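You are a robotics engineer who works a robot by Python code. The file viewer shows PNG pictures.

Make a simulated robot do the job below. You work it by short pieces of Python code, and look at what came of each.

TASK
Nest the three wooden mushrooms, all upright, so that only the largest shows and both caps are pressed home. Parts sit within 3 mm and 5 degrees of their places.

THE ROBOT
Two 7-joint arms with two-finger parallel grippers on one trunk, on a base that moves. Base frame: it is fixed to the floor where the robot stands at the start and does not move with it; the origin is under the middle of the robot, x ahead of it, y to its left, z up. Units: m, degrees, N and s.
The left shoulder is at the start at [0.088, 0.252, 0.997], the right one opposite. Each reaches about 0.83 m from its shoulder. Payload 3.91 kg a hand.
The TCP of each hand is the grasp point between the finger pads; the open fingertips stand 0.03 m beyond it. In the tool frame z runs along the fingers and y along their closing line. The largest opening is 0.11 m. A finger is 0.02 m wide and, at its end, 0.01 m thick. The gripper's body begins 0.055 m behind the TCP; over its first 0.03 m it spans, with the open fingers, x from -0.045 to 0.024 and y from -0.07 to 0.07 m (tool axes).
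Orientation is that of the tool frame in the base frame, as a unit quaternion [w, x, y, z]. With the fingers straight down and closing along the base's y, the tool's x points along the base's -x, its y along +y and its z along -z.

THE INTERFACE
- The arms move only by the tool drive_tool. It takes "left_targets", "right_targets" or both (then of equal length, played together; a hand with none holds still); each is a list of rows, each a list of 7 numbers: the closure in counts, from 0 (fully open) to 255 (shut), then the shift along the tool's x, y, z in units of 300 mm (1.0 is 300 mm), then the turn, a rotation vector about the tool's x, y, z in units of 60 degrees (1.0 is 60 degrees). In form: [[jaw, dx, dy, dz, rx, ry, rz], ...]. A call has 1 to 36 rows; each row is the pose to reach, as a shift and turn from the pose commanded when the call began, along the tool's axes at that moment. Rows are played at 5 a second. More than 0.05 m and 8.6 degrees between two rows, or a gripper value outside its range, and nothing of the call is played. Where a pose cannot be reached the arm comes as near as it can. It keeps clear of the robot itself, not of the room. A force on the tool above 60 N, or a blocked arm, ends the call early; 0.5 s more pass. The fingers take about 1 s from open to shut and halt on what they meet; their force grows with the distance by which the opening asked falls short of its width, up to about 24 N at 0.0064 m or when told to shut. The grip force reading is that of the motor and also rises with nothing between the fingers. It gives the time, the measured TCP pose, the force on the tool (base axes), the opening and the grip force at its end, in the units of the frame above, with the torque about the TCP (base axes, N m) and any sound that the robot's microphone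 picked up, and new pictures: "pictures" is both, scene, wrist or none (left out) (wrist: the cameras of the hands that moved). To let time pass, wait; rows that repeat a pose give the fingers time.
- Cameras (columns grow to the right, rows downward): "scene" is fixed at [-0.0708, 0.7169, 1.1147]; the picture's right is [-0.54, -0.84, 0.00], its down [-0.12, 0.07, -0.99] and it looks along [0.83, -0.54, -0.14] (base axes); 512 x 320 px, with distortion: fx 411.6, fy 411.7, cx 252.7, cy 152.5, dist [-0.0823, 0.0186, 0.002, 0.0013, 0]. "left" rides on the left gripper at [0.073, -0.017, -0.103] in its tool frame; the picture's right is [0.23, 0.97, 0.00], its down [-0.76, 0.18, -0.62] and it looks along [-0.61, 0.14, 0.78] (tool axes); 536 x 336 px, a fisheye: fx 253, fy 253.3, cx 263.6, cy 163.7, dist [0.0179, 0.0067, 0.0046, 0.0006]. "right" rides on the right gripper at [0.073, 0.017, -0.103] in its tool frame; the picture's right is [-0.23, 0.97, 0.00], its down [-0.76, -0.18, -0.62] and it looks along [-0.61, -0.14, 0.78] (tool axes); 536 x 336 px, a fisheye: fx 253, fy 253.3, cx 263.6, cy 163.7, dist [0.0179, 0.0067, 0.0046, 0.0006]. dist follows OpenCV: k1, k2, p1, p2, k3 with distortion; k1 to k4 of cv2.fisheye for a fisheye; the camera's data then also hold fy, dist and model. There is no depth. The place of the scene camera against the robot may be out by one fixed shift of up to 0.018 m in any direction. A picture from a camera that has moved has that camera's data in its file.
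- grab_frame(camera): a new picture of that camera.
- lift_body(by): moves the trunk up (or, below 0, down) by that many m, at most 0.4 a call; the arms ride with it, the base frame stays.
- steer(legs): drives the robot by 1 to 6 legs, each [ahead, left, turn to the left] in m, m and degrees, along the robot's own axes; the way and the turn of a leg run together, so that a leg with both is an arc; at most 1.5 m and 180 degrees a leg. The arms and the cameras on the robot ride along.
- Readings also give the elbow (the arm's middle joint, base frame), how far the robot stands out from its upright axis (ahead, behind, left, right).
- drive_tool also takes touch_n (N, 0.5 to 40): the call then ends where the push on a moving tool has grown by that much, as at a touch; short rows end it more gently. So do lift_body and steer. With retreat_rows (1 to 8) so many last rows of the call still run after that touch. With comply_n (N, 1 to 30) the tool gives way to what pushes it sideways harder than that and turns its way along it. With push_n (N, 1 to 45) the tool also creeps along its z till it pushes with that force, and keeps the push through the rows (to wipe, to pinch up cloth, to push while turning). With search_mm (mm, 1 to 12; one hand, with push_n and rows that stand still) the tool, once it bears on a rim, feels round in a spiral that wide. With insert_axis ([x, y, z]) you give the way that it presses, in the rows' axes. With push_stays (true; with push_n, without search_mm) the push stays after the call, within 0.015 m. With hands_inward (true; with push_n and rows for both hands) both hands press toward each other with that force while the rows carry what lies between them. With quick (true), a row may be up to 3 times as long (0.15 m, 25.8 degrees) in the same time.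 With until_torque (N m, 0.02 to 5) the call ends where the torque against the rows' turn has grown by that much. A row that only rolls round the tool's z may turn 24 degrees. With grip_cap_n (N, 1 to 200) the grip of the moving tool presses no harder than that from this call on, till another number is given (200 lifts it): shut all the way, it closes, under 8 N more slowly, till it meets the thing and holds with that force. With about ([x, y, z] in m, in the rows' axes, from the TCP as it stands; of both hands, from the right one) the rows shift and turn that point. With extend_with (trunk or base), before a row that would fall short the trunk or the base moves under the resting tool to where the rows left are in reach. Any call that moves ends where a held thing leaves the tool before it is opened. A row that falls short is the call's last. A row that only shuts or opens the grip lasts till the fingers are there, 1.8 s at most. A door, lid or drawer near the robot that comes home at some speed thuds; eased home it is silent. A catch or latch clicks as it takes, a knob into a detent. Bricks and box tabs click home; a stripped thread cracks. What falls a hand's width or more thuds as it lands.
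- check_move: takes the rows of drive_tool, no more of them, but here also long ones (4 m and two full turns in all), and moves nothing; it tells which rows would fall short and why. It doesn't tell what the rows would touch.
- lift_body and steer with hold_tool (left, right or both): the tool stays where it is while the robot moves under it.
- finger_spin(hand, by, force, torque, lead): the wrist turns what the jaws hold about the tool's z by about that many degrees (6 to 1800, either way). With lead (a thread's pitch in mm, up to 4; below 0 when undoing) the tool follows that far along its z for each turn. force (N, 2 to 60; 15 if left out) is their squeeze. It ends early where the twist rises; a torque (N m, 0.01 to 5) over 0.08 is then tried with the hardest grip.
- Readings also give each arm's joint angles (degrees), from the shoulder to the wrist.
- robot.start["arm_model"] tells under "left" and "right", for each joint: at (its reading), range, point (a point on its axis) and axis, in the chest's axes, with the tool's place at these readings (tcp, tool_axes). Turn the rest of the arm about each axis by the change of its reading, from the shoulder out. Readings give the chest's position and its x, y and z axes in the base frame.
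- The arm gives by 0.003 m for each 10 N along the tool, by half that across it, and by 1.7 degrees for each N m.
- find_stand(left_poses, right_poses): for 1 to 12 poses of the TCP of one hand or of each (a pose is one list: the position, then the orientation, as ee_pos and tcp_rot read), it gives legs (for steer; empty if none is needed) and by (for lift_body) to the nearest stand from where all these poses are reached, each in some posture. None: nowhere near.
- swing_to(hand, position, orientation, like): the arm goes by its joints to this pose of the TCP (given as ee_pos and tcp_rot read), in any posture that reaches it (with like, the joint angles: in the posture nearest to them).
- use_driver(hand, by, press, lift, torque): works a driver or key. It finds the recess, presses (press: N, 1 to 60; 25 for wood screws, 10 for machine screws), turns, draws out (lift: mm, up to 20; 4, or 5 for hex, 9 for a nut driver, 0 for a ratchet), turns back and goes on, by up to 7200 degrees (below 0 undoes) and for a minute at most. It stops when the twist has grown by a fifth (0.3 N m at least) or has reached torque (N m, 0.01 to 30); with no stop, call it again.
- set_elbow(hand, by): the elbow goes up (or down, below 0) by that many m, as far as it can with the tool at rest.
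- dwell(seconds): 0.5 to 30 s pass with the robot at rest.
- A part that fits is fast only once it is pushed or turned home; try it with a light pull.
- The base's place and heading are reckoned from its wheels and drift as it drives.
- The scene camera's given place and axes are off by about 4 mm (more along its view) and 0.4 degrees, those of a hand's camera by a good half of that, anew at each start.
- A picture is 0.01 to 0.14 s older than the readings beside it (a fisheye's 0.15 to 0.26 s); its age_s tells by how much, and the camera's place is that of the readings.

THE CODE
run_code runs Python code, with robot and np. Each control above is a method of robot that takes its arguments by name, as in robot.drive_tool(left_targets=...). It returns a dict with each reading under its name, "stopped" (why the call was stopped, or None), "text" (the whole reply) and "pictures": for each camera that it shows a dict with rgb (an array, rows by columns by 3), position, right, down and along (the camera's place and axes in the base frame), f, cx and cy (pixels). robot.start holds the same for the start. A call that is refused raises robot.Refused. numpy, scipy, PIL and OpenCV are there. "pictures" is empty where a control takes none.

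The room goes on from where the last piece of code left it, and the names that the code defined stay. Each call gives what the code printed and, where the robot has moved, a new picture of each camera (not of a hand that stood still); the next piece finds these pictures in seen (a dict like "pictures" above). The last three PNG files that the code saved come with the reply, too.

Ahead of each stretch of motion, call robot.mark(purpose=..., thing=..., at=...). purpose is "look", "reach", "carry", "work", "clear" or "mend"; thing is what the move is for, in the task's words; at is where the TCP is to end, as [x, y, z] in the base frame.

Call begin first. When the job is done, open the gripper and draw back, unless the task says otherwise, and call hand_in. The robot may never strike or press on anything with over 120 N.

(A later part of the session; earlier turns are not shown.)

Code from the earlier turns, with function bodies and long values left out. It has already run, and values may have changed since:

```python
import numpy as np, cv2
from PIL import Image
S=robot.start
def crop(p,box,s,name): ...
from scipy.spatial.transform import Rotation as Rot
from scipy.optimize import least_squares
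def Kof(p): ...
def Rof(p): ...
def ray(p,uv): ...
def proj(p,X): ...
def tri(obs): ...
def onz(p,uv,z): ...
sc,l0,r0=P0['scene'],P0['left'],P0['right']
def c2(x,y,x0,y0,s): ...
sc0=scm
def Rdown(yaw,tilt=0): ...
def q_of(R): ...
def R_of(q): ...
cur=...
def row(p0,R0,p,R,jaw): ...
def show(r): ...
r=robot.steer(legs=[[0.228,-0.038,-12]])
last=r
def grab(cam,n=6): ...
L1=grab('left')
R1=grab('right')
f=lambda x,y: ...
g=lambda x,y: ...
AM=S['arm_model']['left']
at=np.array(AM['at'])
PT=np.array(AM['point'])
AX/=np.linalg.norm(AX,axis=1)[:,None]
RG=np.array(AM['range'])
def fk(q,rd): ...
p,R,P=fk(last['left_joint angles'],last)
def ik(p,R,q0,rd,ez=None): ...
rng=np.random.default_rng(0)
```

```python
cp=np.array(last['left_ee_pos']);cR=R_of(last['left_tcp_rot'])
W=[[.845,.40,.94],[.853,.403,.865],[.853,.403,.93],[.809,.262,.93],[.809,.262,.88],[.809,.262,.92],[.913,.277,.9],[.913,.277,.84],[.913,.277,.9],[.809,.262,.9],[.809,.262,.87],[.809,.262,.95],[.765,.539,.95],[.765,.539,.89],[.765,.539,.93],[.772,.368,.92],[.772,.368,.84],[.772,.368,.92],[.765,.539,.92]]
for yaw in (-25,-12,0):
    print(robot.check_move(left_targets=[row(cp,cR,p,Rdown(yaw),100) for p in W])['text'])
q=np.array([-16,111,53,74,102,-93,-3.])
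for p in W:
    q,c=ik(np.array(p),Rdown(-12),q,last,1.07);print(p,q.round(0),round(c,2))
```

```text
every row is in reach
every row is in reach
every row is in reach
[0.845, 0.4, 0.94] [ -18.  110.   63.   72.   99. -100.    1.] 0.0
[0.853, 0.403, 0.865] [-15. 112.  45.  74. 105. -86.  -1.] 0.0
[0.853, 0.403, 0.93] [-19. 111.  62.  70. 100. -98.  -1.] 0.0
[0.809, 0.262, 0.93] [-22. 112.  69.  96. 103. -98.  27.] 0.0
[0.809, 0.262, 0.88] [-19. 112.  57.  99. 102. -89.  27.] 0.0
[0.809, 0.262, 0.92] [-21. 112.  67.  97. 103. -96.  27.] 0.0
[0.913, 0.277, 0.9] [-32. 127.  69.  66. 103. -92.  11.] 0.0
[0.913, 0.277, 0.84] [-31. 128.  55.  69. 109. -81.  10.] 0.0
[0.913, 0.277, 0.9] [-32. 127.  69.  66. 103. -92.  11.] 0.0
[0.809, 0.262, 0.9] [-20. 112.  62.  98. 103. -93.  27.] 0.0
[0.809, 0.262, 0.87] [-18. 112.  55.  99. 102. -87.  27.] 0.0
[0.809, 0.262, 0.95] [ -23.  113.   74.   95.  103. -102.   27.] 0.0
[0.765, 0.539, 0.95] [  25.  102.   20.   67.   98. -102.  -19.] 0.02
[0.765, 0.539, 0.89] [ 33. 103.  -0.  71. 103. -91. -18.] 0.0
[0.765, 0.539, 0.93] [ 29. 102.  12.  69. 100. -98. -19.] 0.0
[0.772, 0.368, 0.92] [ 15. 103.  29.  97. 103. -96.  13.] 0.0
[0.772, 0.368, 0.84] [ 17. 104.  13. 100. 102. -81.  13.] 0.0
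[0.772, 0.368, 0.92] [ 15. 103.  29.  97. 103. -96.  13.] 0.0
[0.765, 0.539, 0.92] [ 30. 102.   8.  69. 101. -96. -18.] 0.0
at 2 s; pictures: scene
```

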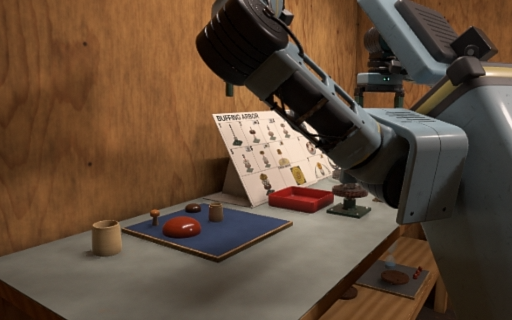

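```python
RW=Rdown(-12)
cmd={'p':np.array(last['left_ee_pos']),'R':R_of(last['left_tcp_rot']),'j':0.}
def jaw(w): return float(np.clip(255*(1-w/.11),0,255))
def path(pts,rad=.03):
    pts=[np.array(p,float) for p in pts];out=[pts[0]]
    for i in range(1,len(pts)-1):
        a,b,c=pts[i-1],pts[i],pts[i+1]
        la,lc=np.linalg.norm(a-b),np.linalg.norm(c-b)
        A=b+(a-b)/la*min(rad,la*.5);C=b+(c-b)/lc*min(rad,lc*.5)
        for t in np.linspace(0,1,12): out.append((1-t)**2*A+2*t*(1-t)*b+t*t*C)
    out.append(pts[-1]);return np.array(out)
def rows_for(wps,j=None,v=.15,rad=.03,R=None,pre=[],hold=0,jspan=(0,1),ease=True):
    R=RW if R is None else R
    P=path([cmd['p']]+list(wps),rad);s=np.r_[0,np.cumsum(np.linalg.norm(np.diff(P,axis=0),axis=1))]
    n=max(2,int(np.ceil(s[-1]/v/.2)));rows=[];j0=cmd['j']
    for jj in pre: rows.append(row(cmd['p'],cmd['R'],cmd['p'],cmd['R'],jj));j0=jj
    j=j0 if j is None else j
    dr=(cmd['R'].inv()*R).as_rotvec()
    for i in range(1,n+1):
        t=i/n;u=(.35*t+.65*(3*t*t-2*t**3)) if ease else t
        p=[np.interp(u*s[-1],s,P[:,k]) for k in range(3)]
        w=np.clip((u-jspan[0])/(jspan[1]-jspan[0]),0,1)
        rows.append(row(cmd['p'],cmd['R'],p,cmd['R']*Rot.from_rotvec(dr*u),j0+(j-j0)*w))
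    return rows+[rows[-1]]*hold,R,j
def go(wps,j=None,v=.15,rad=.03,R=None,pre=[],hold=0,jspan=(0,1),ease=True,**kw):
    global last
    rows,R,j=rows_for(wps,j,v,rad,R,pre,hold,jspan,ease)
    r=robot.drive_tool(left_targets=rows,**kw);last=r
    cmd.update(p=np.array(wps[-1],float),R=R,j=j)
    if r['stopped'] or 'push_n' in kw: cmd['p']=np.array(r['left_ee_pos'])
    print('\n'.join(l for l in r['text'].split('\n') if not l.startswith(('right','stands','chest axes'))));return r
robot.mark(purpose='reach',thing='smallest mushroom',at=[0.853,0.403,0.865])
go([[.80,.372,1.01],[.838,.394,.935]],j=jaw(.05),v=.17,rad=.06)
L2=grab('left');sc2=grab('scene');rd2=last
crop(L2,(60,0,500,230),3,'a.png')
```

```text
clock: 4.5
left_ee_pos: [0.8388, 0.3949, 0.9346]
left_tcp_rot: [-0.001, 0.105, 0.994, -0.002]
left_contact_force: [0.3, 0.5, 0.1]
left_ft_torque: [0.0, -0.02, -0.01]
left_gripper_width: 0.0498
left_finger_force: 0.0
left_joint angles: [5.8, 121.2, 19.5, 74.7, 119.8, -84.5, -3.4]
left_elbow: [0.5345, 0.4178, 1.1421]
left joints allow a turn about the tool's z of: [170.0, -190.0]
trunk travel left (down, up): [-0.256, 0.258]
robot x, y, heading: [0.2276, -0.0611, -12.2]
chest position: [0.2932, -0.0775, 1.0101]
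at 4 s; pictures: scene, left, a.png
```

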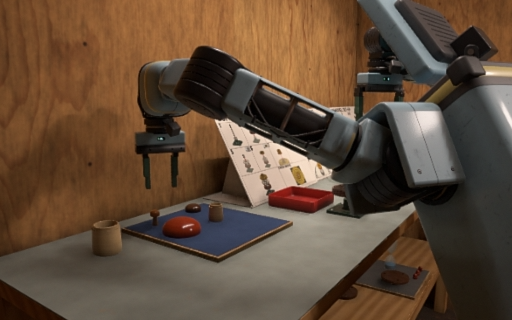

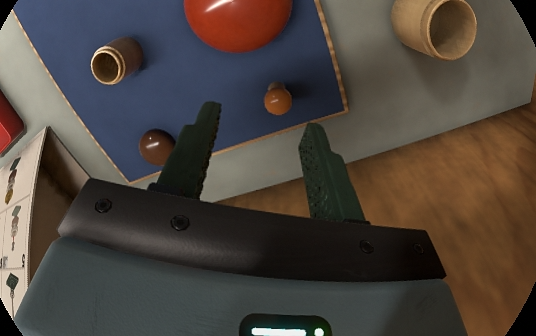

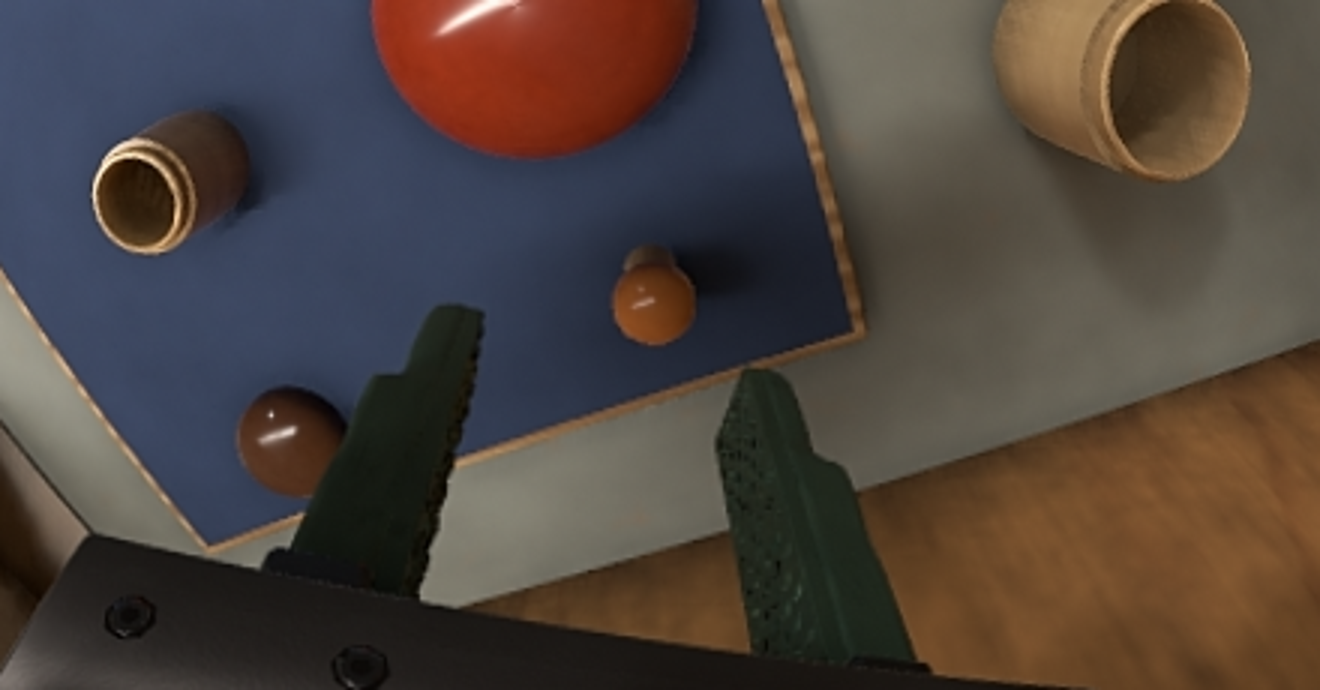

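```python
from PIL import ImageDraw
def circ(c,r,z,n=72):
    a=np.linspace(0,2*np.pi,n+1);return np.c_[c[0]+r*np.cos(a),c[1]+r*np.sin(a),np.full(n+1,z)]
def over(p,box,s,name,curves=[],pts=[],gam=1.):
    a=(255*(p['rgb']/255.)**gam).astype(np.uint8)
    im=Image.fromarray(a).crop(box);im=im.resize((im.width*s,im.height*s),Image.BICUBIC);d=ImageDraw.Draw(im)
    T=lambda uv:((uv[0]-box[0]+.5)*s-.5,(uv[1]-box[1]+.5)*s-.5)
    for i,C in enumerate(curves):
        for uv in np.atleast_2d(proj(p,C)):
            x,y=T(uv);d.ellipse([x-1,y-1,x+1,y+1],fill=['cyan','lime','magenta','yellow','white','red'][i%6])
    for X in pts:
        x,y=T(proj(p,X));d.line([x-5,y,x+5,y],fill='red');d.line([x,y-5,x,y+5],fill='red')
    if name: im.save(name)
    return im
def tool(rd): return np.array(rd['left_ee_pos']),R_of(rd['left_tcp_rot'])
def tips(rd):
    p,R=tool(rd);w=rd['left_gripper_width']/2
    return [p+R.apply([x,s*y,.03]) for s in(-1,1) for x in(-.01,.01) for y in(w,w+.01)]
h=lambda x,y:c2(x,y,60,0,3); k=lambda x,y:c2(x,y,240,90,6)
print('small',tri([(L1,k(539,403)),(L2,h(654,304))]))
print('mid',tri([(L1,k(125,310)),(L2,h(136,202))]))
print('big',tri([(L1,k(973,239)),(L2,h(1177,88))]))
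print('cornerD',tri([(L1,f(443,523)),(L2,h(206,556))]))
print('brown',tri([(L1,k(160,497)),(L2,h(293,441))]))
p,R=tool(rd2);print(R.inv().apply(L2['position']-p),rd2['left_tcp_rot'],L2['right'],L2['along'])
over(L2,(180,70,360,190),6,'a.png',pts=tips(rd2),gam=.6)
over(sc2,(130,160,230,240),10,'b.png',pts=tips(rd2),gam=.7)
over(L1,(130,80,400,190),5,'c.png',pts=tips(r),gam=.6)
```

```text
small (array([0.8513, 0.4051, 0.8448]), [array([ 0.5, -0.5]), array([-1.2,  1.2])])
mid (array([0.8118, 0.2622, 0.8532]), [array([ 0.2, -0.4]), array([-0.4,  0.9])])
big (array([0.7685, 0.5371, 0.8625]), [array([-0.1, -0.1]), array([0.2, 0.1])])
cornerD (array([0.9812, 0.2148, 0.8141]), [array([ 0. , -0.1]), array([-0. ,  0.2])])
brown (array([0.9178, 0.2763, 0.8179]), [array([ 0.2, -0.6]), array([-0.3,  1.3])])
[ 0.073  -0.0174 -0.1029] [-0.001, 0.105, 0.994, -0.002] [-0.0182  0.9998 -0.0034] [ 0.6199  0.0086 -0.7846]
at 4 s; pictures: a.png, b.png, c.png
```

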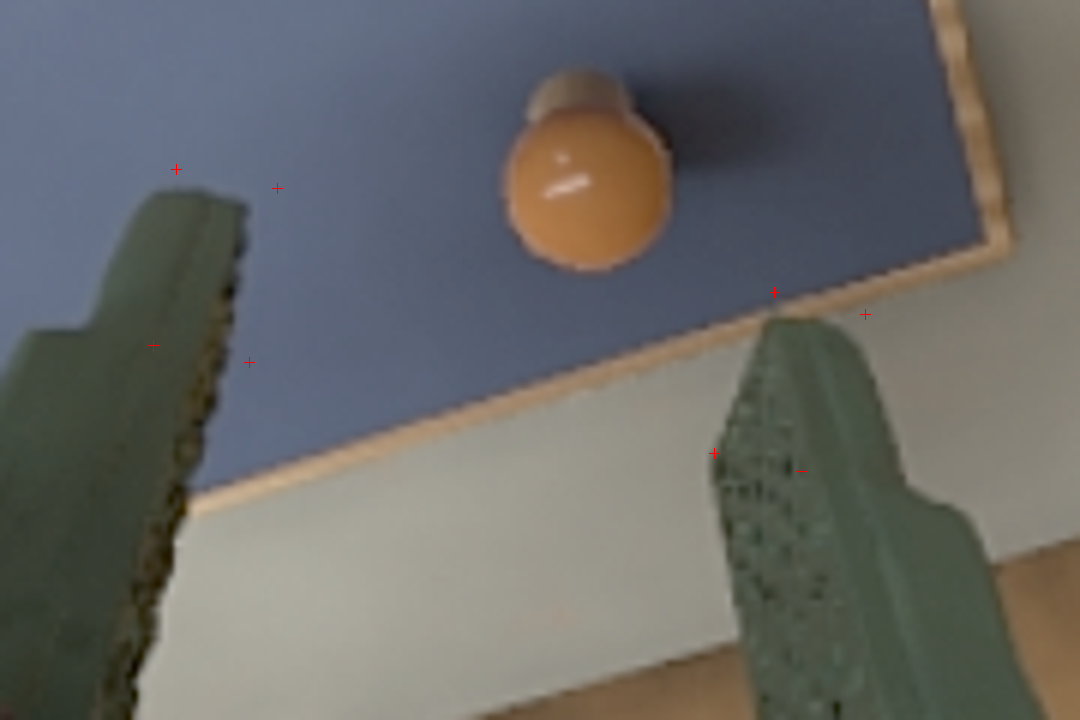

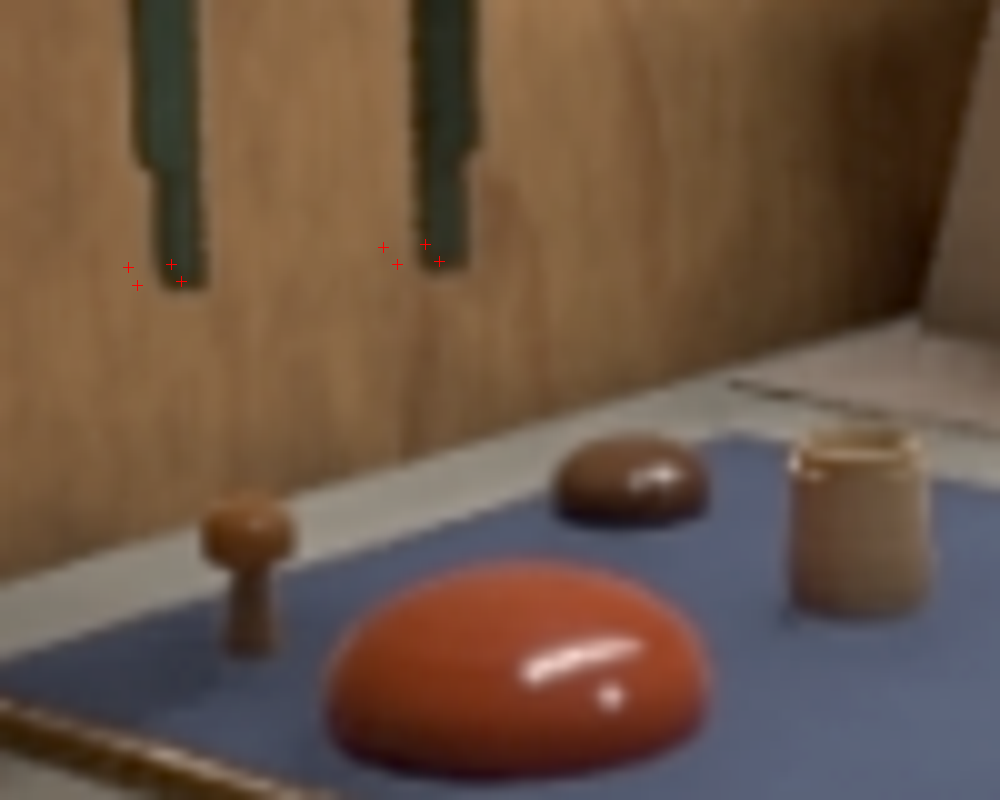

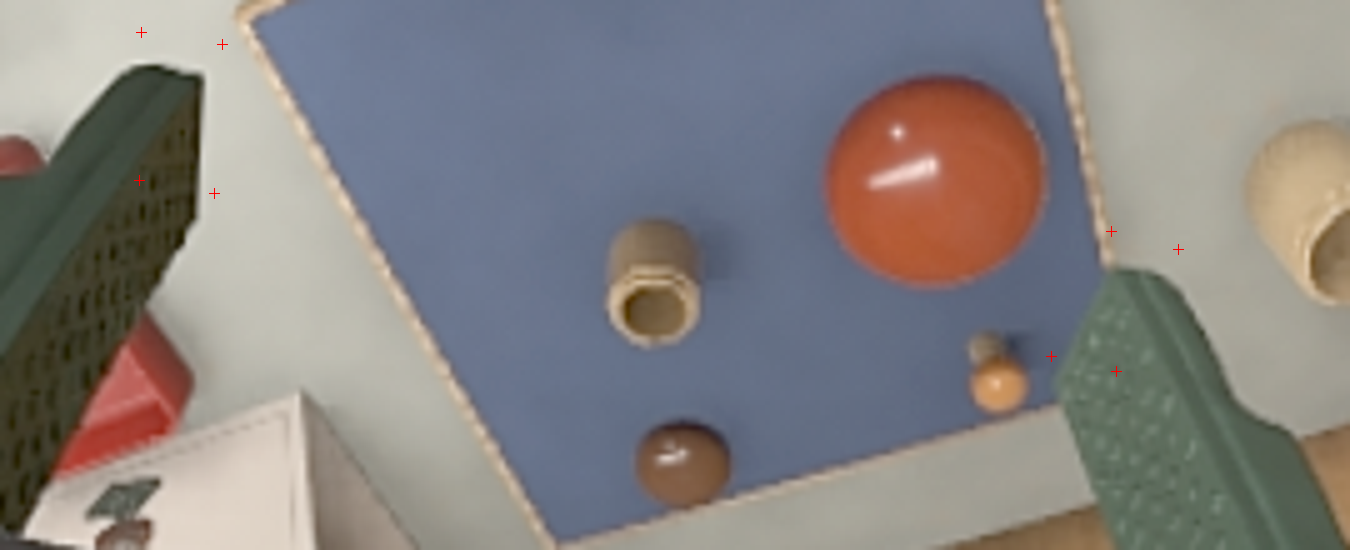

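```python
over(L2,(80,30,160,95),12,'a.png',gam=.7)
over(L2,(385,0,485,70),11,'b.png',gam=.8)
ims=[over(P_,(u-12,v-12,u+12,v+12),12,None,gam=.7) for P_,u,v in [(L1,326,27),(L1,178,83),(L1,240,190),(L2,348,111),(L2,128,184),(sc0,218,257),(sc0,292,221),(sc0,122,228)]]
W_=Image.new('RGB',(288*4,288*2))
for i,im in enumerate(ims): W_.paste(im,(288*(i%4),288*(i//4)))
W_.save('c.png')
rd1=r
fo=[(L2,rd2,-1,1,c2(248,203,180,70,6)),(L2,rd2,1,1,c2(766,318,180,70,6)),(L2,rd2,1,-1,c2(712,467,180,70,6)),
(L1,rd1,-1,1,c2(205,75,130,80,5)),(L1,rd1,-1,-1,c2(199,218,130,80,5)),(L1,rd1,1,1,c2(1110,267,130,80,5)),(L1,rd1,1,-1,c2(1056,382,130,80,5))]
def adj(p,d):
    q=dict(p);Rc=Rof(p);q['position']=p['position']+Rc@d[:3];M=Rc@Rot.from_rotvec(d[3:6]).as_matrix()
    q['right'],q['down'],q['along']=M.T;return q
def fres(x):
    e=[]
    for P_,rd,sy,sx,uv in fo:
        p,R=tool(rd);e+=list((proj(adj(P_,x),p+R.apply([sx*x[6],sy*(rd['left_gripper_width']/2+x[7]),.03]))-uv)/.6)
    return e+list(x[:3]/.0025)+list(x[3:6]/.004)+[(x[6]-.01)/.001,x[7]/.0007]
s=least_squares(fres,np.r_[np.zeros(6),.01,0],x_scale=.001);print(s.x,s.fun.round(1));print(tool(rd2)[1].inv().apply(Rof(L2)@s.x[:3]))
```

```text
[ 0.0017 -0.0025  0.0003  0.0016 -0.0026 -0.0002  0.0097  0.0009] [ 1.6  3.9  1.2  1.6  0.1  3.1 -0.9 -1.9 -0.7 -2.1 -0.1 -3.5 -1.6 -1.7
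  0.7 -1.   0.1  0.4 -0.6 -0.1 -0.3  1.3]
[0.0021 0.0012 0.0018]
at 4 s; pictures: a.png, b.png, c.png
```

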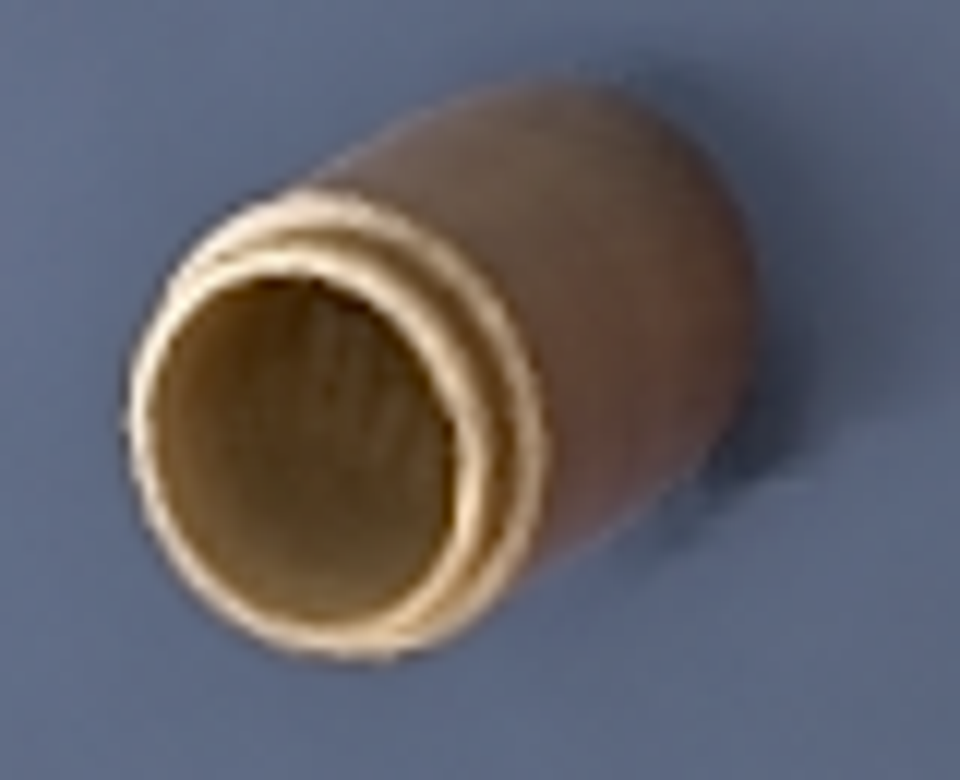

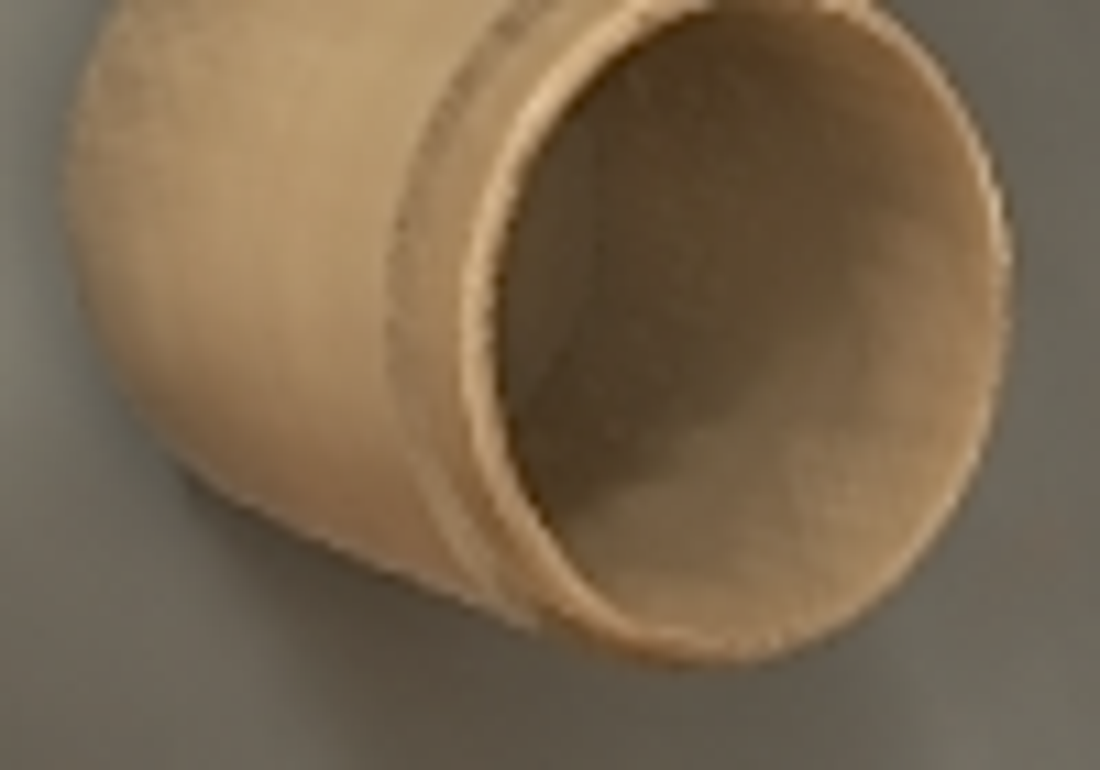

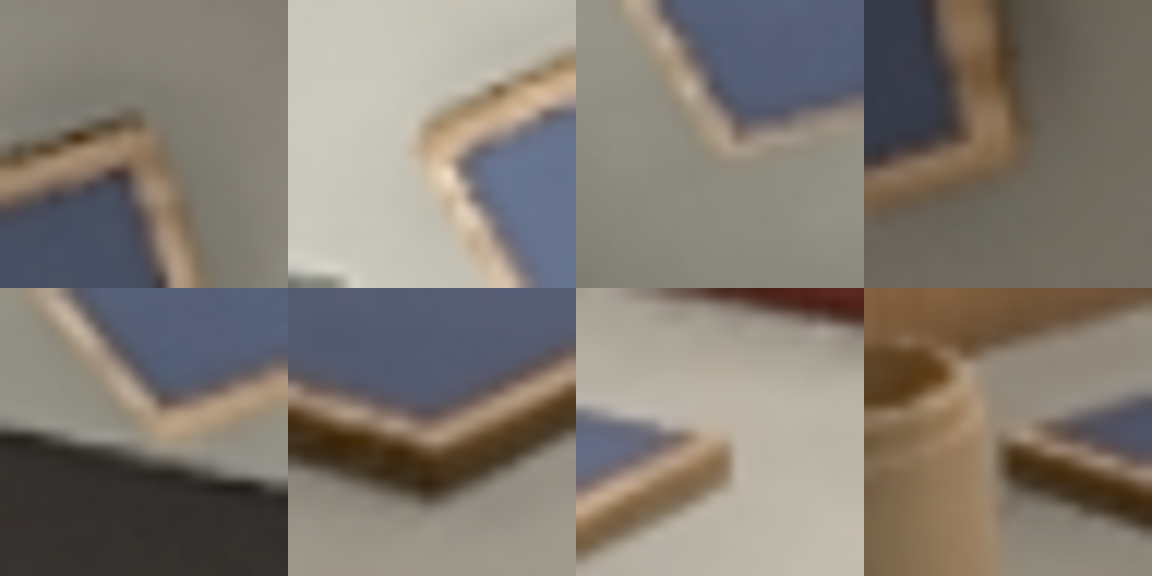

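```python
p0,R0=tool(S);Rct=R0.inv().as_matrix()@Rof(l0);tct=np.array([.073,-.0174,-.103]);print(R0.inv().apply(l0['position']-p0),Rct.T)
p,R=tool(rd2);Rct2=R.inv().as_matrix()@Rof(L2);print(Rct2.T)
Rct=Rot.from_matrix(np.array([Rct,Rct2])).mean().as_matrix()
def tool_of(P_):
    R=Rot.from_matrix(Rof(P_)@Rct.T);return P_['position']-R.apply(tct),R
print(tool_of(L1)[0],rd1['left_ee_pos'],tool_of(L2)[0],rd2['left_ee_pos'])
def tile(i,x,y,u,v): return c2(x-288*(i%4),y-288*(i//4),u-12,v-12,12)
cobs=[('L',L1,0,tile(0,128,169,326,27)),('L',L1,1,tile(1,455,160,178,83)),('L',L1,3,tile(2,738,137,240,190)),('L',L2,2,tile(3,971,138,348,111)),('L',L2,3,tile(4,167,411,128,184)),
('S',sc0,0,tile(5,428,426,218,257)),('S',sc0,1,tile(6,697,437,292,221)),('S',sc0,2,tile(7,1040,425,122,228))]
m=lambda x,y:c2(x,y,80,30,12); b=lambda x,y:c2(x,y,385,0,11)
robs=[('L',L2,'mid',[m(*a) for a in [(152,420),(180,325),(285,276),(380,315),(440,400),(456,480),(425,580),(335,624),(240,590),(175,510)]]),
('L',L2,'big',[b(*a) for a in [(497,330),(520,190),(590,85),(700,12),(850,12),(945,125),(995,280),(965,460),(870,595),(720,645),(590,590),(520,470)]]),
('L',L1,'mid',[k(*a) for a in [(86,310),(125,276),(164,310),(125,344)]]),
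('L',L1,'big',[k(*a) for a in [(912,250),(935,200),(990,179),(1034,225),(1012,278),(958,299)]])]
sobs=[('mid',g(847,170)),('big',c2(305,352,80,195,12))]
sf=[(sc2,L2,rd2,1,c2(183,291,130,160,10)),(sc2,L2,rd2,-1,c2(443,270,130,160,10))]
def rres(P_,uvs,c,rr):
    d=ray(P_,uvs);t=(c[2]-P_['position'][2])/d[:,2];X=P_['position']+d*t[:,None]
    return (np.hypot(X[:,0]-c[0],X[:,1]-c[1])-rr)/t*P_['f']
def unpack(x): return dict(L=x[:6],S=x[6:12],fw=x[12],fg=x[13],zm=x[14],C=x[15:23].reshape(4,2),mid=x[23:27],big=x[27:31])
def BA(x):
    U=unpack(x);e=[]
    for P_,rd,sy,sx,uv in fo:
        p,R=tool_of(P_);e+=list((proj(adj(P_,U['L']),p+R.apply([sx*U['fw'],sy*(rd['left_gripper_width']/2+U['fg']),.03]))-uv)/.6)
    for c,P_,i,uv in cobs: e+=list((proj(adj(P_,U[c]),[*U['C'][i],U['zm']])-uv)/.6)
    for c,P_,n,uvs in robs: e+=list(rres(adj(P_,U[c]),uvs,U[n][:3],U[n][3])/(.4*np.sqrt(len(uvs)/2)))
    for n,uv in sobs: e+=list((proj(adj(sc0,U['S']),U[n][:3])-uv)/.4)
    for P_,Lp,rd,sy,uv in sf:
        p,R=tool_of(Lp);A=adj(P_,U['S']);y=sy*(rd['left_gripper_width']/2+.005)
        e+=[(proj(A,p+R.apply([0,y,.03]))[0]-uv[0])/.4,(proj(A,p+R.apply([.01,y,.03]))[1]-uv[1])/.4]
    e+=list(U['L'][:3]/.0025)+list(U['L'][3:]/.004)+list(U['S'][:3]/.01)+list(U['S'][3:]/.007)+[(U['fw']-.01)/.001,U['fg']/.0007]
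    return np.array(e)
x0=np.r_[np.zeros(12),.01,0,.81,.6,.37,.71,.11,.86,.47,.97,.22,.81,.26,.853,.013,.768,.537,.86,.024]
s=least_squares(BA,x0,x_scale=.001);U=unpack(s.x);xb=s.x;print(U,s.fun.round(1))
print(np.sqrt(np.diag(np.linalg.inv(s.jac.T@s.jac))))
A1,A2,AS=adj(L1,U['L']),adj(L2,U['L']),adj(sc0,U['S'])
print('small',tri([(A1,k(539,403)),(A2,c2(588,188,180,70,6)),(AS,g(118,277))]))
print('brown',tri([(A1,k(160,497)),(A2,h(293,441)),(AS,g(577,220))]))
for z in (.804,.808,.812,.816,.82):print(z,rres(A2,[b(*a) for a in [(595,130),(600,220),(580,320),(540,395)]],[*U['big'][:2],z],U['big'][3]))
```

```text
[ 0.0738 -0.0174 -0.1036] [[ 0.2264  0.974  -0.0014]
 [-0.763   0.1764 -0.6218]
 [-0.6054  0.1418  0.7832]]
[[ 0.2267  0.974  -0.0003]
 [-0.7627  0.1773 -0.6219]
 [-0.6057  0.1412  0.7831]]
[0.6243 0.264  1.1494] [0.6222, 0.2634, 1.149] [0.8388 0.3948 0.9345] [0.8388, 0.3949, 0.9346]
{'L': array([ 0.001 , -0.0014,  0.0019,  0.0029,  0.0037, -0.0022]), 'S': array([-0.0016, -0.0051, -0.0044, -0.0016, -0.0044, -0.0063]), 'fw': np.float64(0.009392660768498661), 'fg': np.float64(0.000805311285213105), 'zm': np.float64(0.8099643912386828), 'C': array([[0.6042, 0.3684],
       [0.71  , 0.1107],
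       [0.8702, 0.4779],
       [0.9759, 0.2202]]), 'mid': array([0.8109, 0.2648, 0.8518, 0.0126]), 'big': array([0.7678, 0.5423, 0.8575, 0.0238])} [ 0.4  0.7  0.4 -1.  -0.5 -0.2 -0.2  0.7 -0.2 -0.6  0.5 -0.2 -0.6  0.4
  0.2 -0.   0.  -0.1  0.2 -0.1 -0.4 -0.1 -0.1  0.1  0.2 -0.4 -0.  -0.3
 -0.8  0.7  0.2  0.4  0.  -0.2 -0.2  0.   0.4  0.2 -0.3 -0.2 -0.2  0.5
  0.1  0.1  1.  -0.6 -0.2 -0.   0.4  0.   0.  -0.5 -0.1  0.3 -0.7 -0.1
 -0.2  0.2 -0.8 -0.7  0.7 -0.1  0.8  0.1  0.2 -0.2  0.2 -0.1 -1.   0.3
  0.4 -0.6  0.7  0.7  0.9 -0.6 -0.2 -0.5 -0.4 -0.2 -0.6 -0.9 -0.6  1.2]
[0.0003 0.0004 0.0009 0.0019 0.0018 0.0023 0.0047 0.0045 0.0042 0.0045
 0.0046 0.0038 0.0002 0.0003 0.0012 0.0012 0.0011 0.0015 0.0015 0.001
 0.0008 0.0016 0.0013 0.0007 0.0007 0.0011 0.0002 0.0007 0.0009 0.001
 0.0003]
small (array([0.8512, 0.4078, 0.8403]), [array([ 0.2, -0.3]), array([0. , 0.9]), array([0.2, 0. ])])
brown (array([0.9149, 0.2798, 0.8179]), [array([ 0.3, -0.2]), array([-0.5,  0.8]), array([0.1, 0.1])])
0.804 [ 0.2766 -0.1588  0.0151  0.4063]
0.808 [-1.9768 -2.7472 -2.5994 -1.9246]
0.812 [-4.2062 -5.4086 -5.2961 -4.253 ]
0.816 [-6.3652 -8.1355 -8.0728 -6.5397]
0.82 [ -8.3804 -10.9092 -10.9207  -8.719 ]
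at 4 s; pictures: none, as the robot has not moved
```

```python
from scipy.ndimage import map_coordinates
def edge_pts(P_,c,r0,r1,angs,feat=lambda a:a[...,0]-a[...,2],sign=-1):
    F=feat(P_['rgb'].astype(float));o=[]
    for a in np.radians(angs):
        rr=np.arange(r0,r1,.1);u=c[0]+rr*np.cos(a);v=c[1]+rr*np.sin(a)
        f_=map_coordinates(F,[v,u],order=3,mode='nearest');gr=np.gradient(f_)*sign;i=np.argmax(gr);o.append((u[i],v[i]))
    return np.array(o)
def dome(c,r,z0,z1,z2):
    cs=[circ(c,r,z0,48)]+[circ(c,r*np.cos(a),z1+(z2-z1)*np.sin(a),48) for a in np.linspace(0,np.pi/2,14)]
    return np.vstack(cs)
from scipy.spatial import ConvexHull
def sres(P_,X,uvs):
    H=ConvexHull(proj(P_,X));return (np.array(uvs)@H.equations[:,:2].T+H.equations[:,2]).max(1)
def hull(P_,X): return X[ConvexHull(proj(P_,X)).vertices]
ob={'small':[(A2,edge_pts(L2,c2(588,188,180,70,6),10,17,np.arange(-40,221,10))),(A1,edge_pts(L1,k(539,403),3.5,8,np.arange(-60,200,20))),(AS,edge_pts(sc0,g(118,277),2.5,7,np.arange(-230,51,20)))],
'brown':[(A2,edge_pts(L2,h(293,441),14,22,np.arange(100,330,10))),(A1,edge_pts(L1,k(160,497),6,12,np.arange(130,370,20))),(AS,[g(*a) for a in [(481,232),(500,187),(575,158),(650,182),(674,228),(650,262),(580,277),(505,267)]])],
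'red':[(A2,edge_pts(L2,(238,0),45,60,np.arange(5,180,10))),(A1,edge_pts(L1,k(463,158),17,26,np.arange(0,360,15))),(AS,edge_pts(sc0,g(440,455),8,23,np.arange(150,390,10))),(AS,[g(*a) for a in [(260,557),(400,581),(520,570),(630,537)]])]}
FIT={}
for n,x0 in [('small',[.851,.408,.0105,.836,.839,.846]),('brown',[.915,.28,.021,.81,.816,.83]),('red',[.772,.37,.042,.81,.818,.84])]:
    def rs(x):
        X=dome(x[:2],*x[2:]);e=np.concatenate([sres(P_,X,u) for P_,u in ob[n]])
        return np.r_[e,(x[3]-.81)/.0002 if n!='small' else 0,(x[4]-x[3]-.004)/.01]
    s=least_squares(rs,x0,x_scale=.001,diff_step=1e-5,loss='soft_l1',f_scale=.5);FIT[n]=s.x;print(n,s.x,s.fun.std())
Xs=[dome(x[:2],*x[2:]) for x in FIT.values()]
sh=[m(*a) for a in [(310,187),(420,232),(505,320),(548,440),(520,570),(200,250)]];lip=[m(*a) for a in [(290,243),(400,285),(470,380),(492,470),(455,585)]]
s=least_squares(lambda x:rres(A2,sh,[*U['mid'][:2],x[0]],x[1]),[.847,.016]);print('mid shoulder',s.x,s.fun)
s=least_squares(lambda x:rres(A2,lip,U['mid'][:3],x[0]),[.016]);print('mid lip',s.x,s.fun)
s=least_squares(lambda x:rres(A2,[b(*a) for a in [(385,310),(410,150),(500,5),(410,470),(520,625)]],[*U['big'][:2],x[0]],x[1]),[.85,.027]);print('big shoulder',s.x,s.fun)
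s=least_squares(lambda x:rres(A2,[b(*a) for a in [(462,330),(490,170),(580,40),(490,480),(1012,290)]],U['big'][:3],x[0]),[.027]);print('big lip',s.x,s.fun)
over(AS,(145,190,235,250),12,'a.png',[hull(AS,X) for X in Xs],gam=.7)
over(A2,(80,0,330,180),4,'b.png',[hull(A2,X) for X in Xs]+[circ(FIT['small'],.0075,.81)],gam=.7)
```

```text
small [0.8512 0.4078 0.0115 0.8367 0.839  0.849 ] 0.43768987816246196
brown [0.9169 0.2788 0.0212 0.81   0.8179 0.8296] 0.4306268868186546
red [0.7712 0.3732 0.0425 0.8101 0.8215 0.844 ] 0.34301794301472127
mid shoulder [0.8469 0.0171] [ 0.6118 -0.4956 -0.3333  0.3144  0.3132 -0.4113]
mid lip [0.0152] [-0.252   0.0505  0.1403  0.3444 -0.2939]
big shoulder [0.8494 0.0284] [-0.3689  0.1932  0.4846 -0.2699 -0.0398]
big lip [0.0264] [ 0.2545  0.7805  0.4021 -0.4477 -1.137 ]
at 4 s; pictures: a.png, b.png
```

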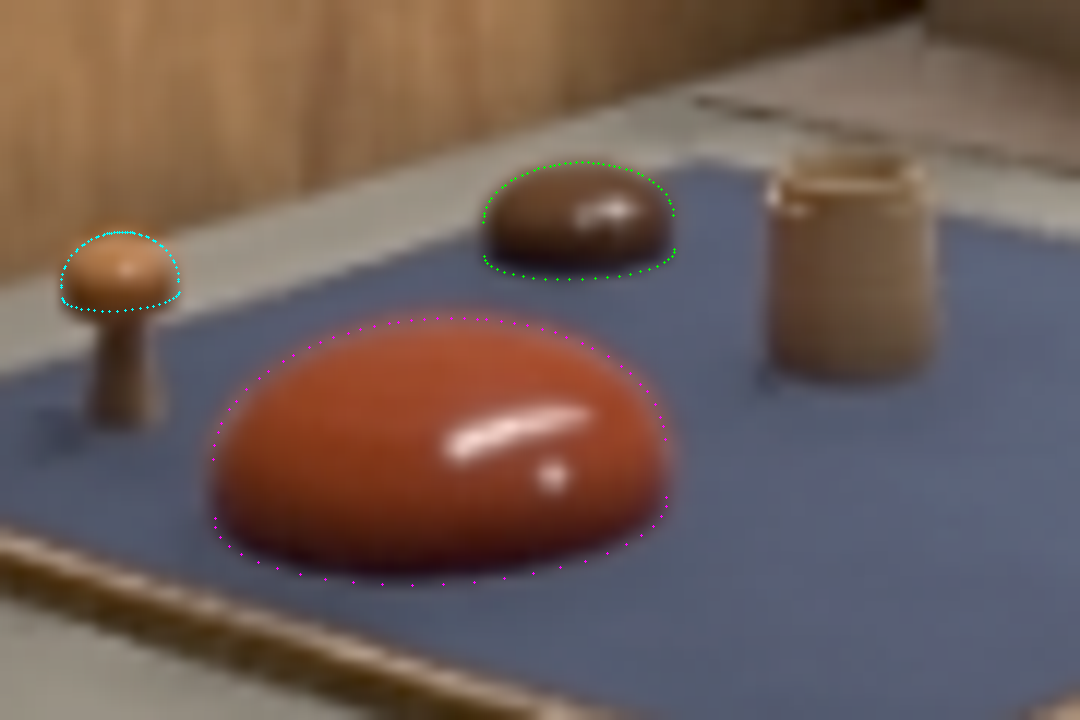

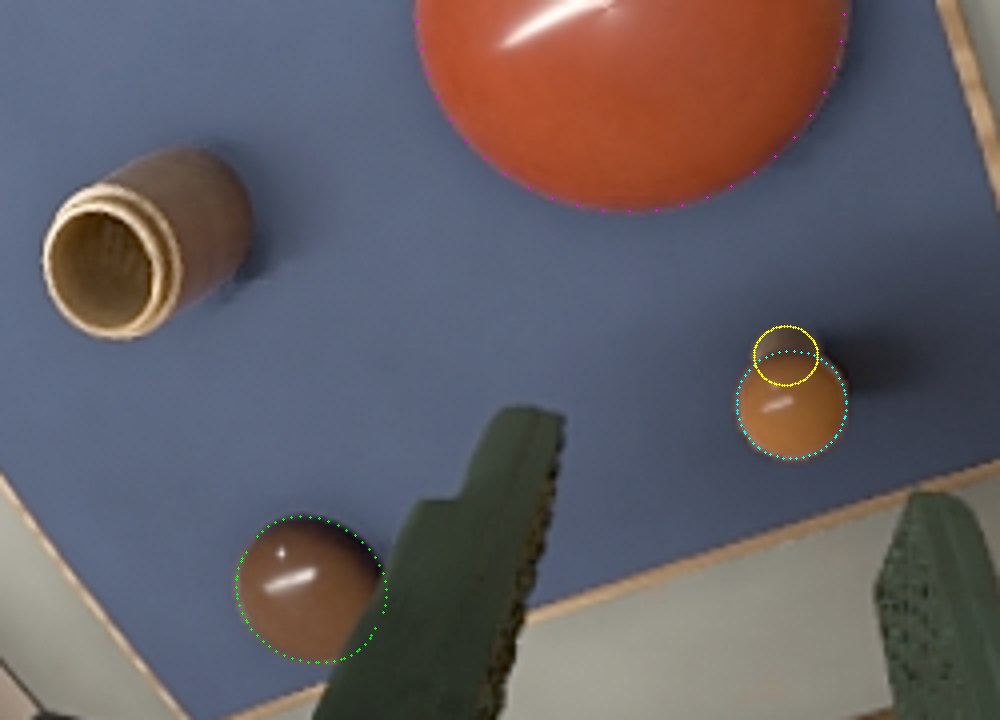

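```python
cmd['p']=np.array(last['left_ee_pos'])
robot.mark(purpose='reach',thing='smallest mushroom',at=[0.8512,0.4078,0.8645])
go([[.8512,.4078,.895],[.8512,.4078,.8645]],j=jaw(.036),v=.07,rad=.015)
L3=grab('left');sc3=grab('scene');rd3=last;A3=adj(L3,U['L']);print(tool_of(L3)[0])
over(A3,(190,50,340,170),7,'a.png',[hull(A3,Xs[0]),circ(FIT['small'],.0075,.81)],pts=tips(rd3),gam=.7)
over(adj(sc3,U['S']),(130,180,200,240),12,'b.png',pts=tips(rd3),gam=.7)
```

```text
clock: 6.0
left_ee_pos: [0.8521, 0.4056, 0.8646]
left_tcp_rot: [-0.001, 0.104, 0.995, 0.002]
left_contact_force: [0.6, -0.2, -0.2]
left_ft_torque: [0.0, -0.01, 0.01]
left_gripper_width: 0.0372
left_finger_force: 0.1
left_joint angles: [-3.4, 119.6, 20.1, 73.5, 118.7, -76.3, -5.0]
left_elbow: [0.5486, 0.4185, 1.1139]
left joints allow a turn about the tool's z of: [170.0, -200.0]
trunk travel left (down, up): [-0.256, 0.258]
robot x, y, heading: [0.2276, -0.0611, -12.2]
chest position: [0.2933, -0.0775, 1.0101]
[0.8518 0.4065 0.8645]
at 6 s; pictures: scene, left, a.png, b.png
```

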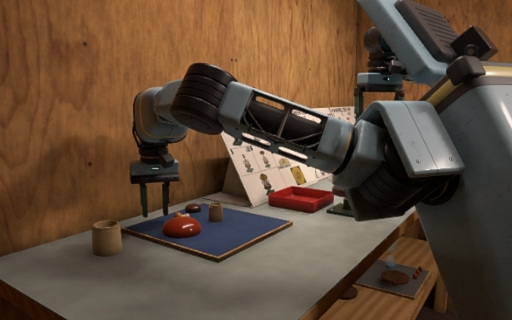

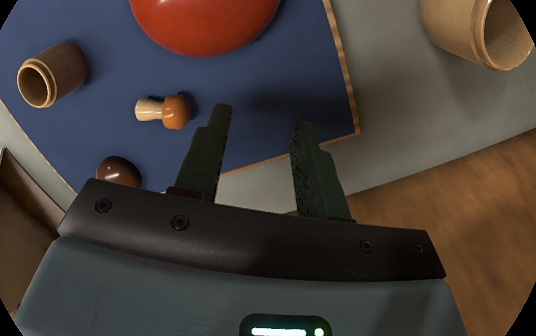

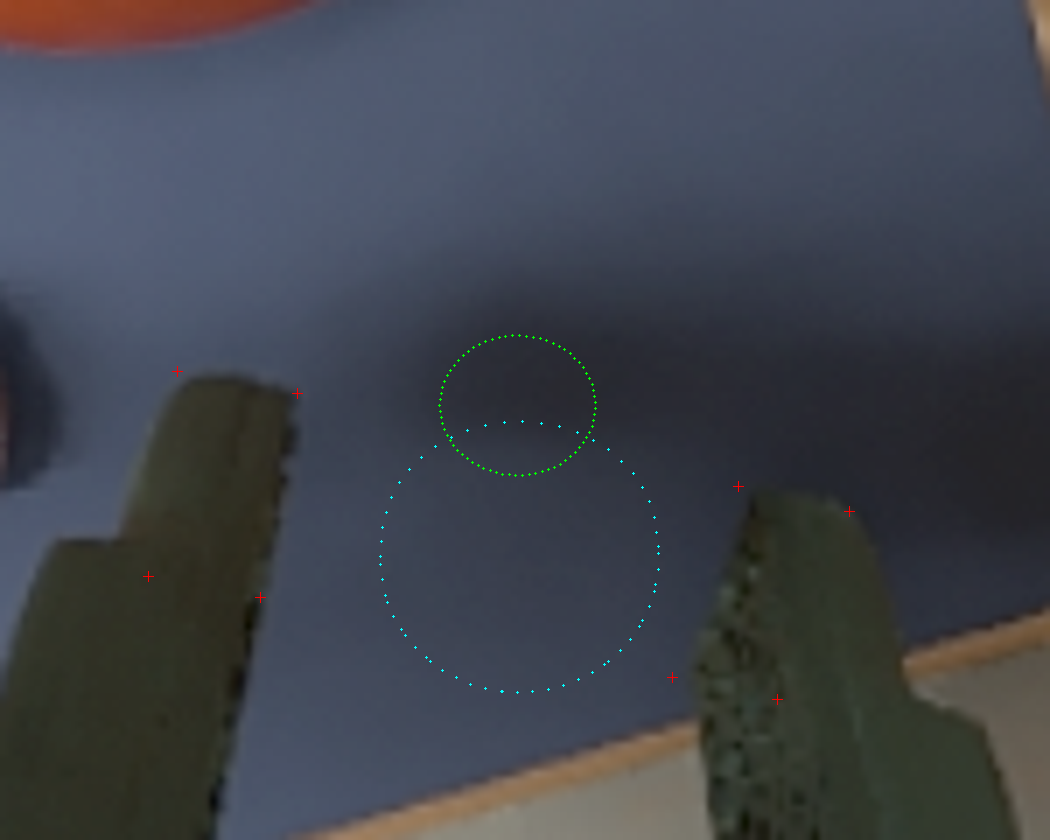

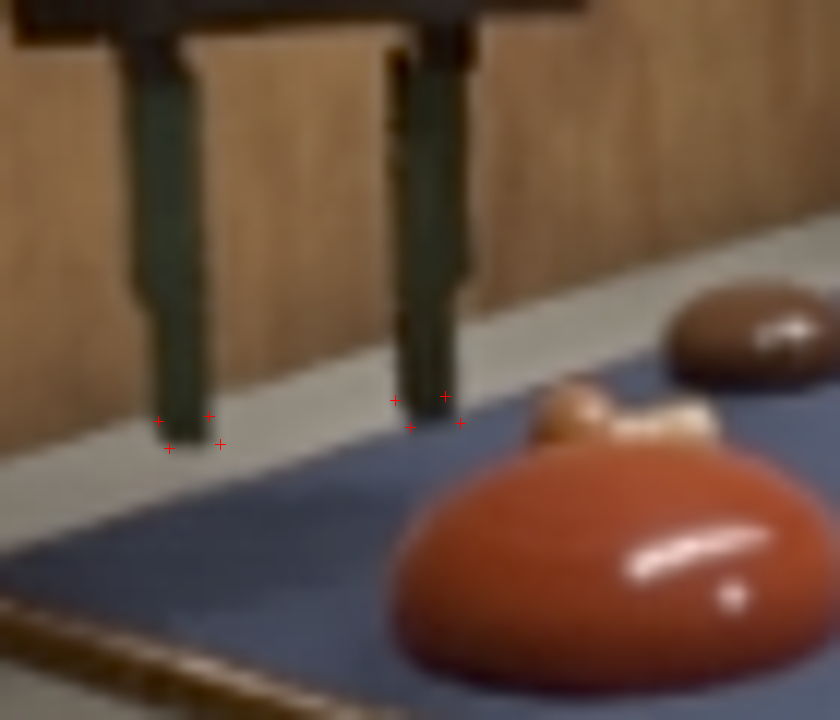

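```python
print(rd3['text'])
L4=grab('left');sc4=grab('scene');A4=adj(L4,U['L']);AS4=adj(sc4,U['S']);print(tool_of(L4)[0],np.abs(L4['rgb'].astype(int)-L3['rgb'])[80:140,120:200].max())
over(A4,(125,80,205,140),12,'a.png',gam=.7)
over(A4,(0,0,536,200),2,'b.png',[hull(A4,X) for X in Xs]+[circ(U['mid'],U['mid'][3],U['mid'][2]),circ(U['big'],U['big'][3],U['big'][2])],gam=.7)
over(AS4,(100,70,260,250),6,'c.png',pts=[A4['position']],gam=.5)
print(onz(A4,(176,112),.821),onz(A4,(138,109),.8175))
```

```text
clock: 6.0
left_ee_pos: [0.8521, 0.4056, 0.8646]
left_tcp_rot: [-0.001, 0.104, 0.995, 0.002]
left_contact_force: [0.6, -0.2, -0.2]
left_ft_torque: [0.0, -0.01, 0.01]
left_gripper_width: 0.0372
left_finger_force: 0.1
left_joint angles: [-3.4, 119.6, 20.1, 73.5, 118.7, -76.3, -5.0]
left_elbow: [0.5486, 0.4185, 1.1139]
right_ee_pos: [0.6506, -0.1301, 1.0774]
right_tcp_rot: [0.0, 0.105, 0.994, 0.0]
right_contact_force: [0.7, 0.0, 1.1]
right_ft_torque: [-0.02, 0.01, 0.01]
right_gripper_width: 0.1101
right_finger_force: 0.0
right_joint angles: [146.6, 4.5, -67.0, 84.2, 110.1, -115.1, 88.5]
right_elbow: [0.5568, -0.3867, 1.1254]
left joints allow a turn about the tool's z of: [170.0, -200.0]
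trunk travel left (down, up): [-0.256, 0.258]
robot x, y, heading: [0.2276, -0.0611, -12.2]
stands out: [0.563, 0.321, 0.645, 0.32]
chest position: [0.2933, -0.0775, 1.0101]
chest axes: [[0.793, -0.1686, -0.5854], [0.2079, 0.9782, 0.0], [0.5727, -0.1217, 0.8107]]
[0.8518 0.4065 0.8645] 7
[0.8487 0.3506 0.821 ] [0.8471 0.3213 0.8175]
at 6 s; pictures: a.png, b.png, c.png
```

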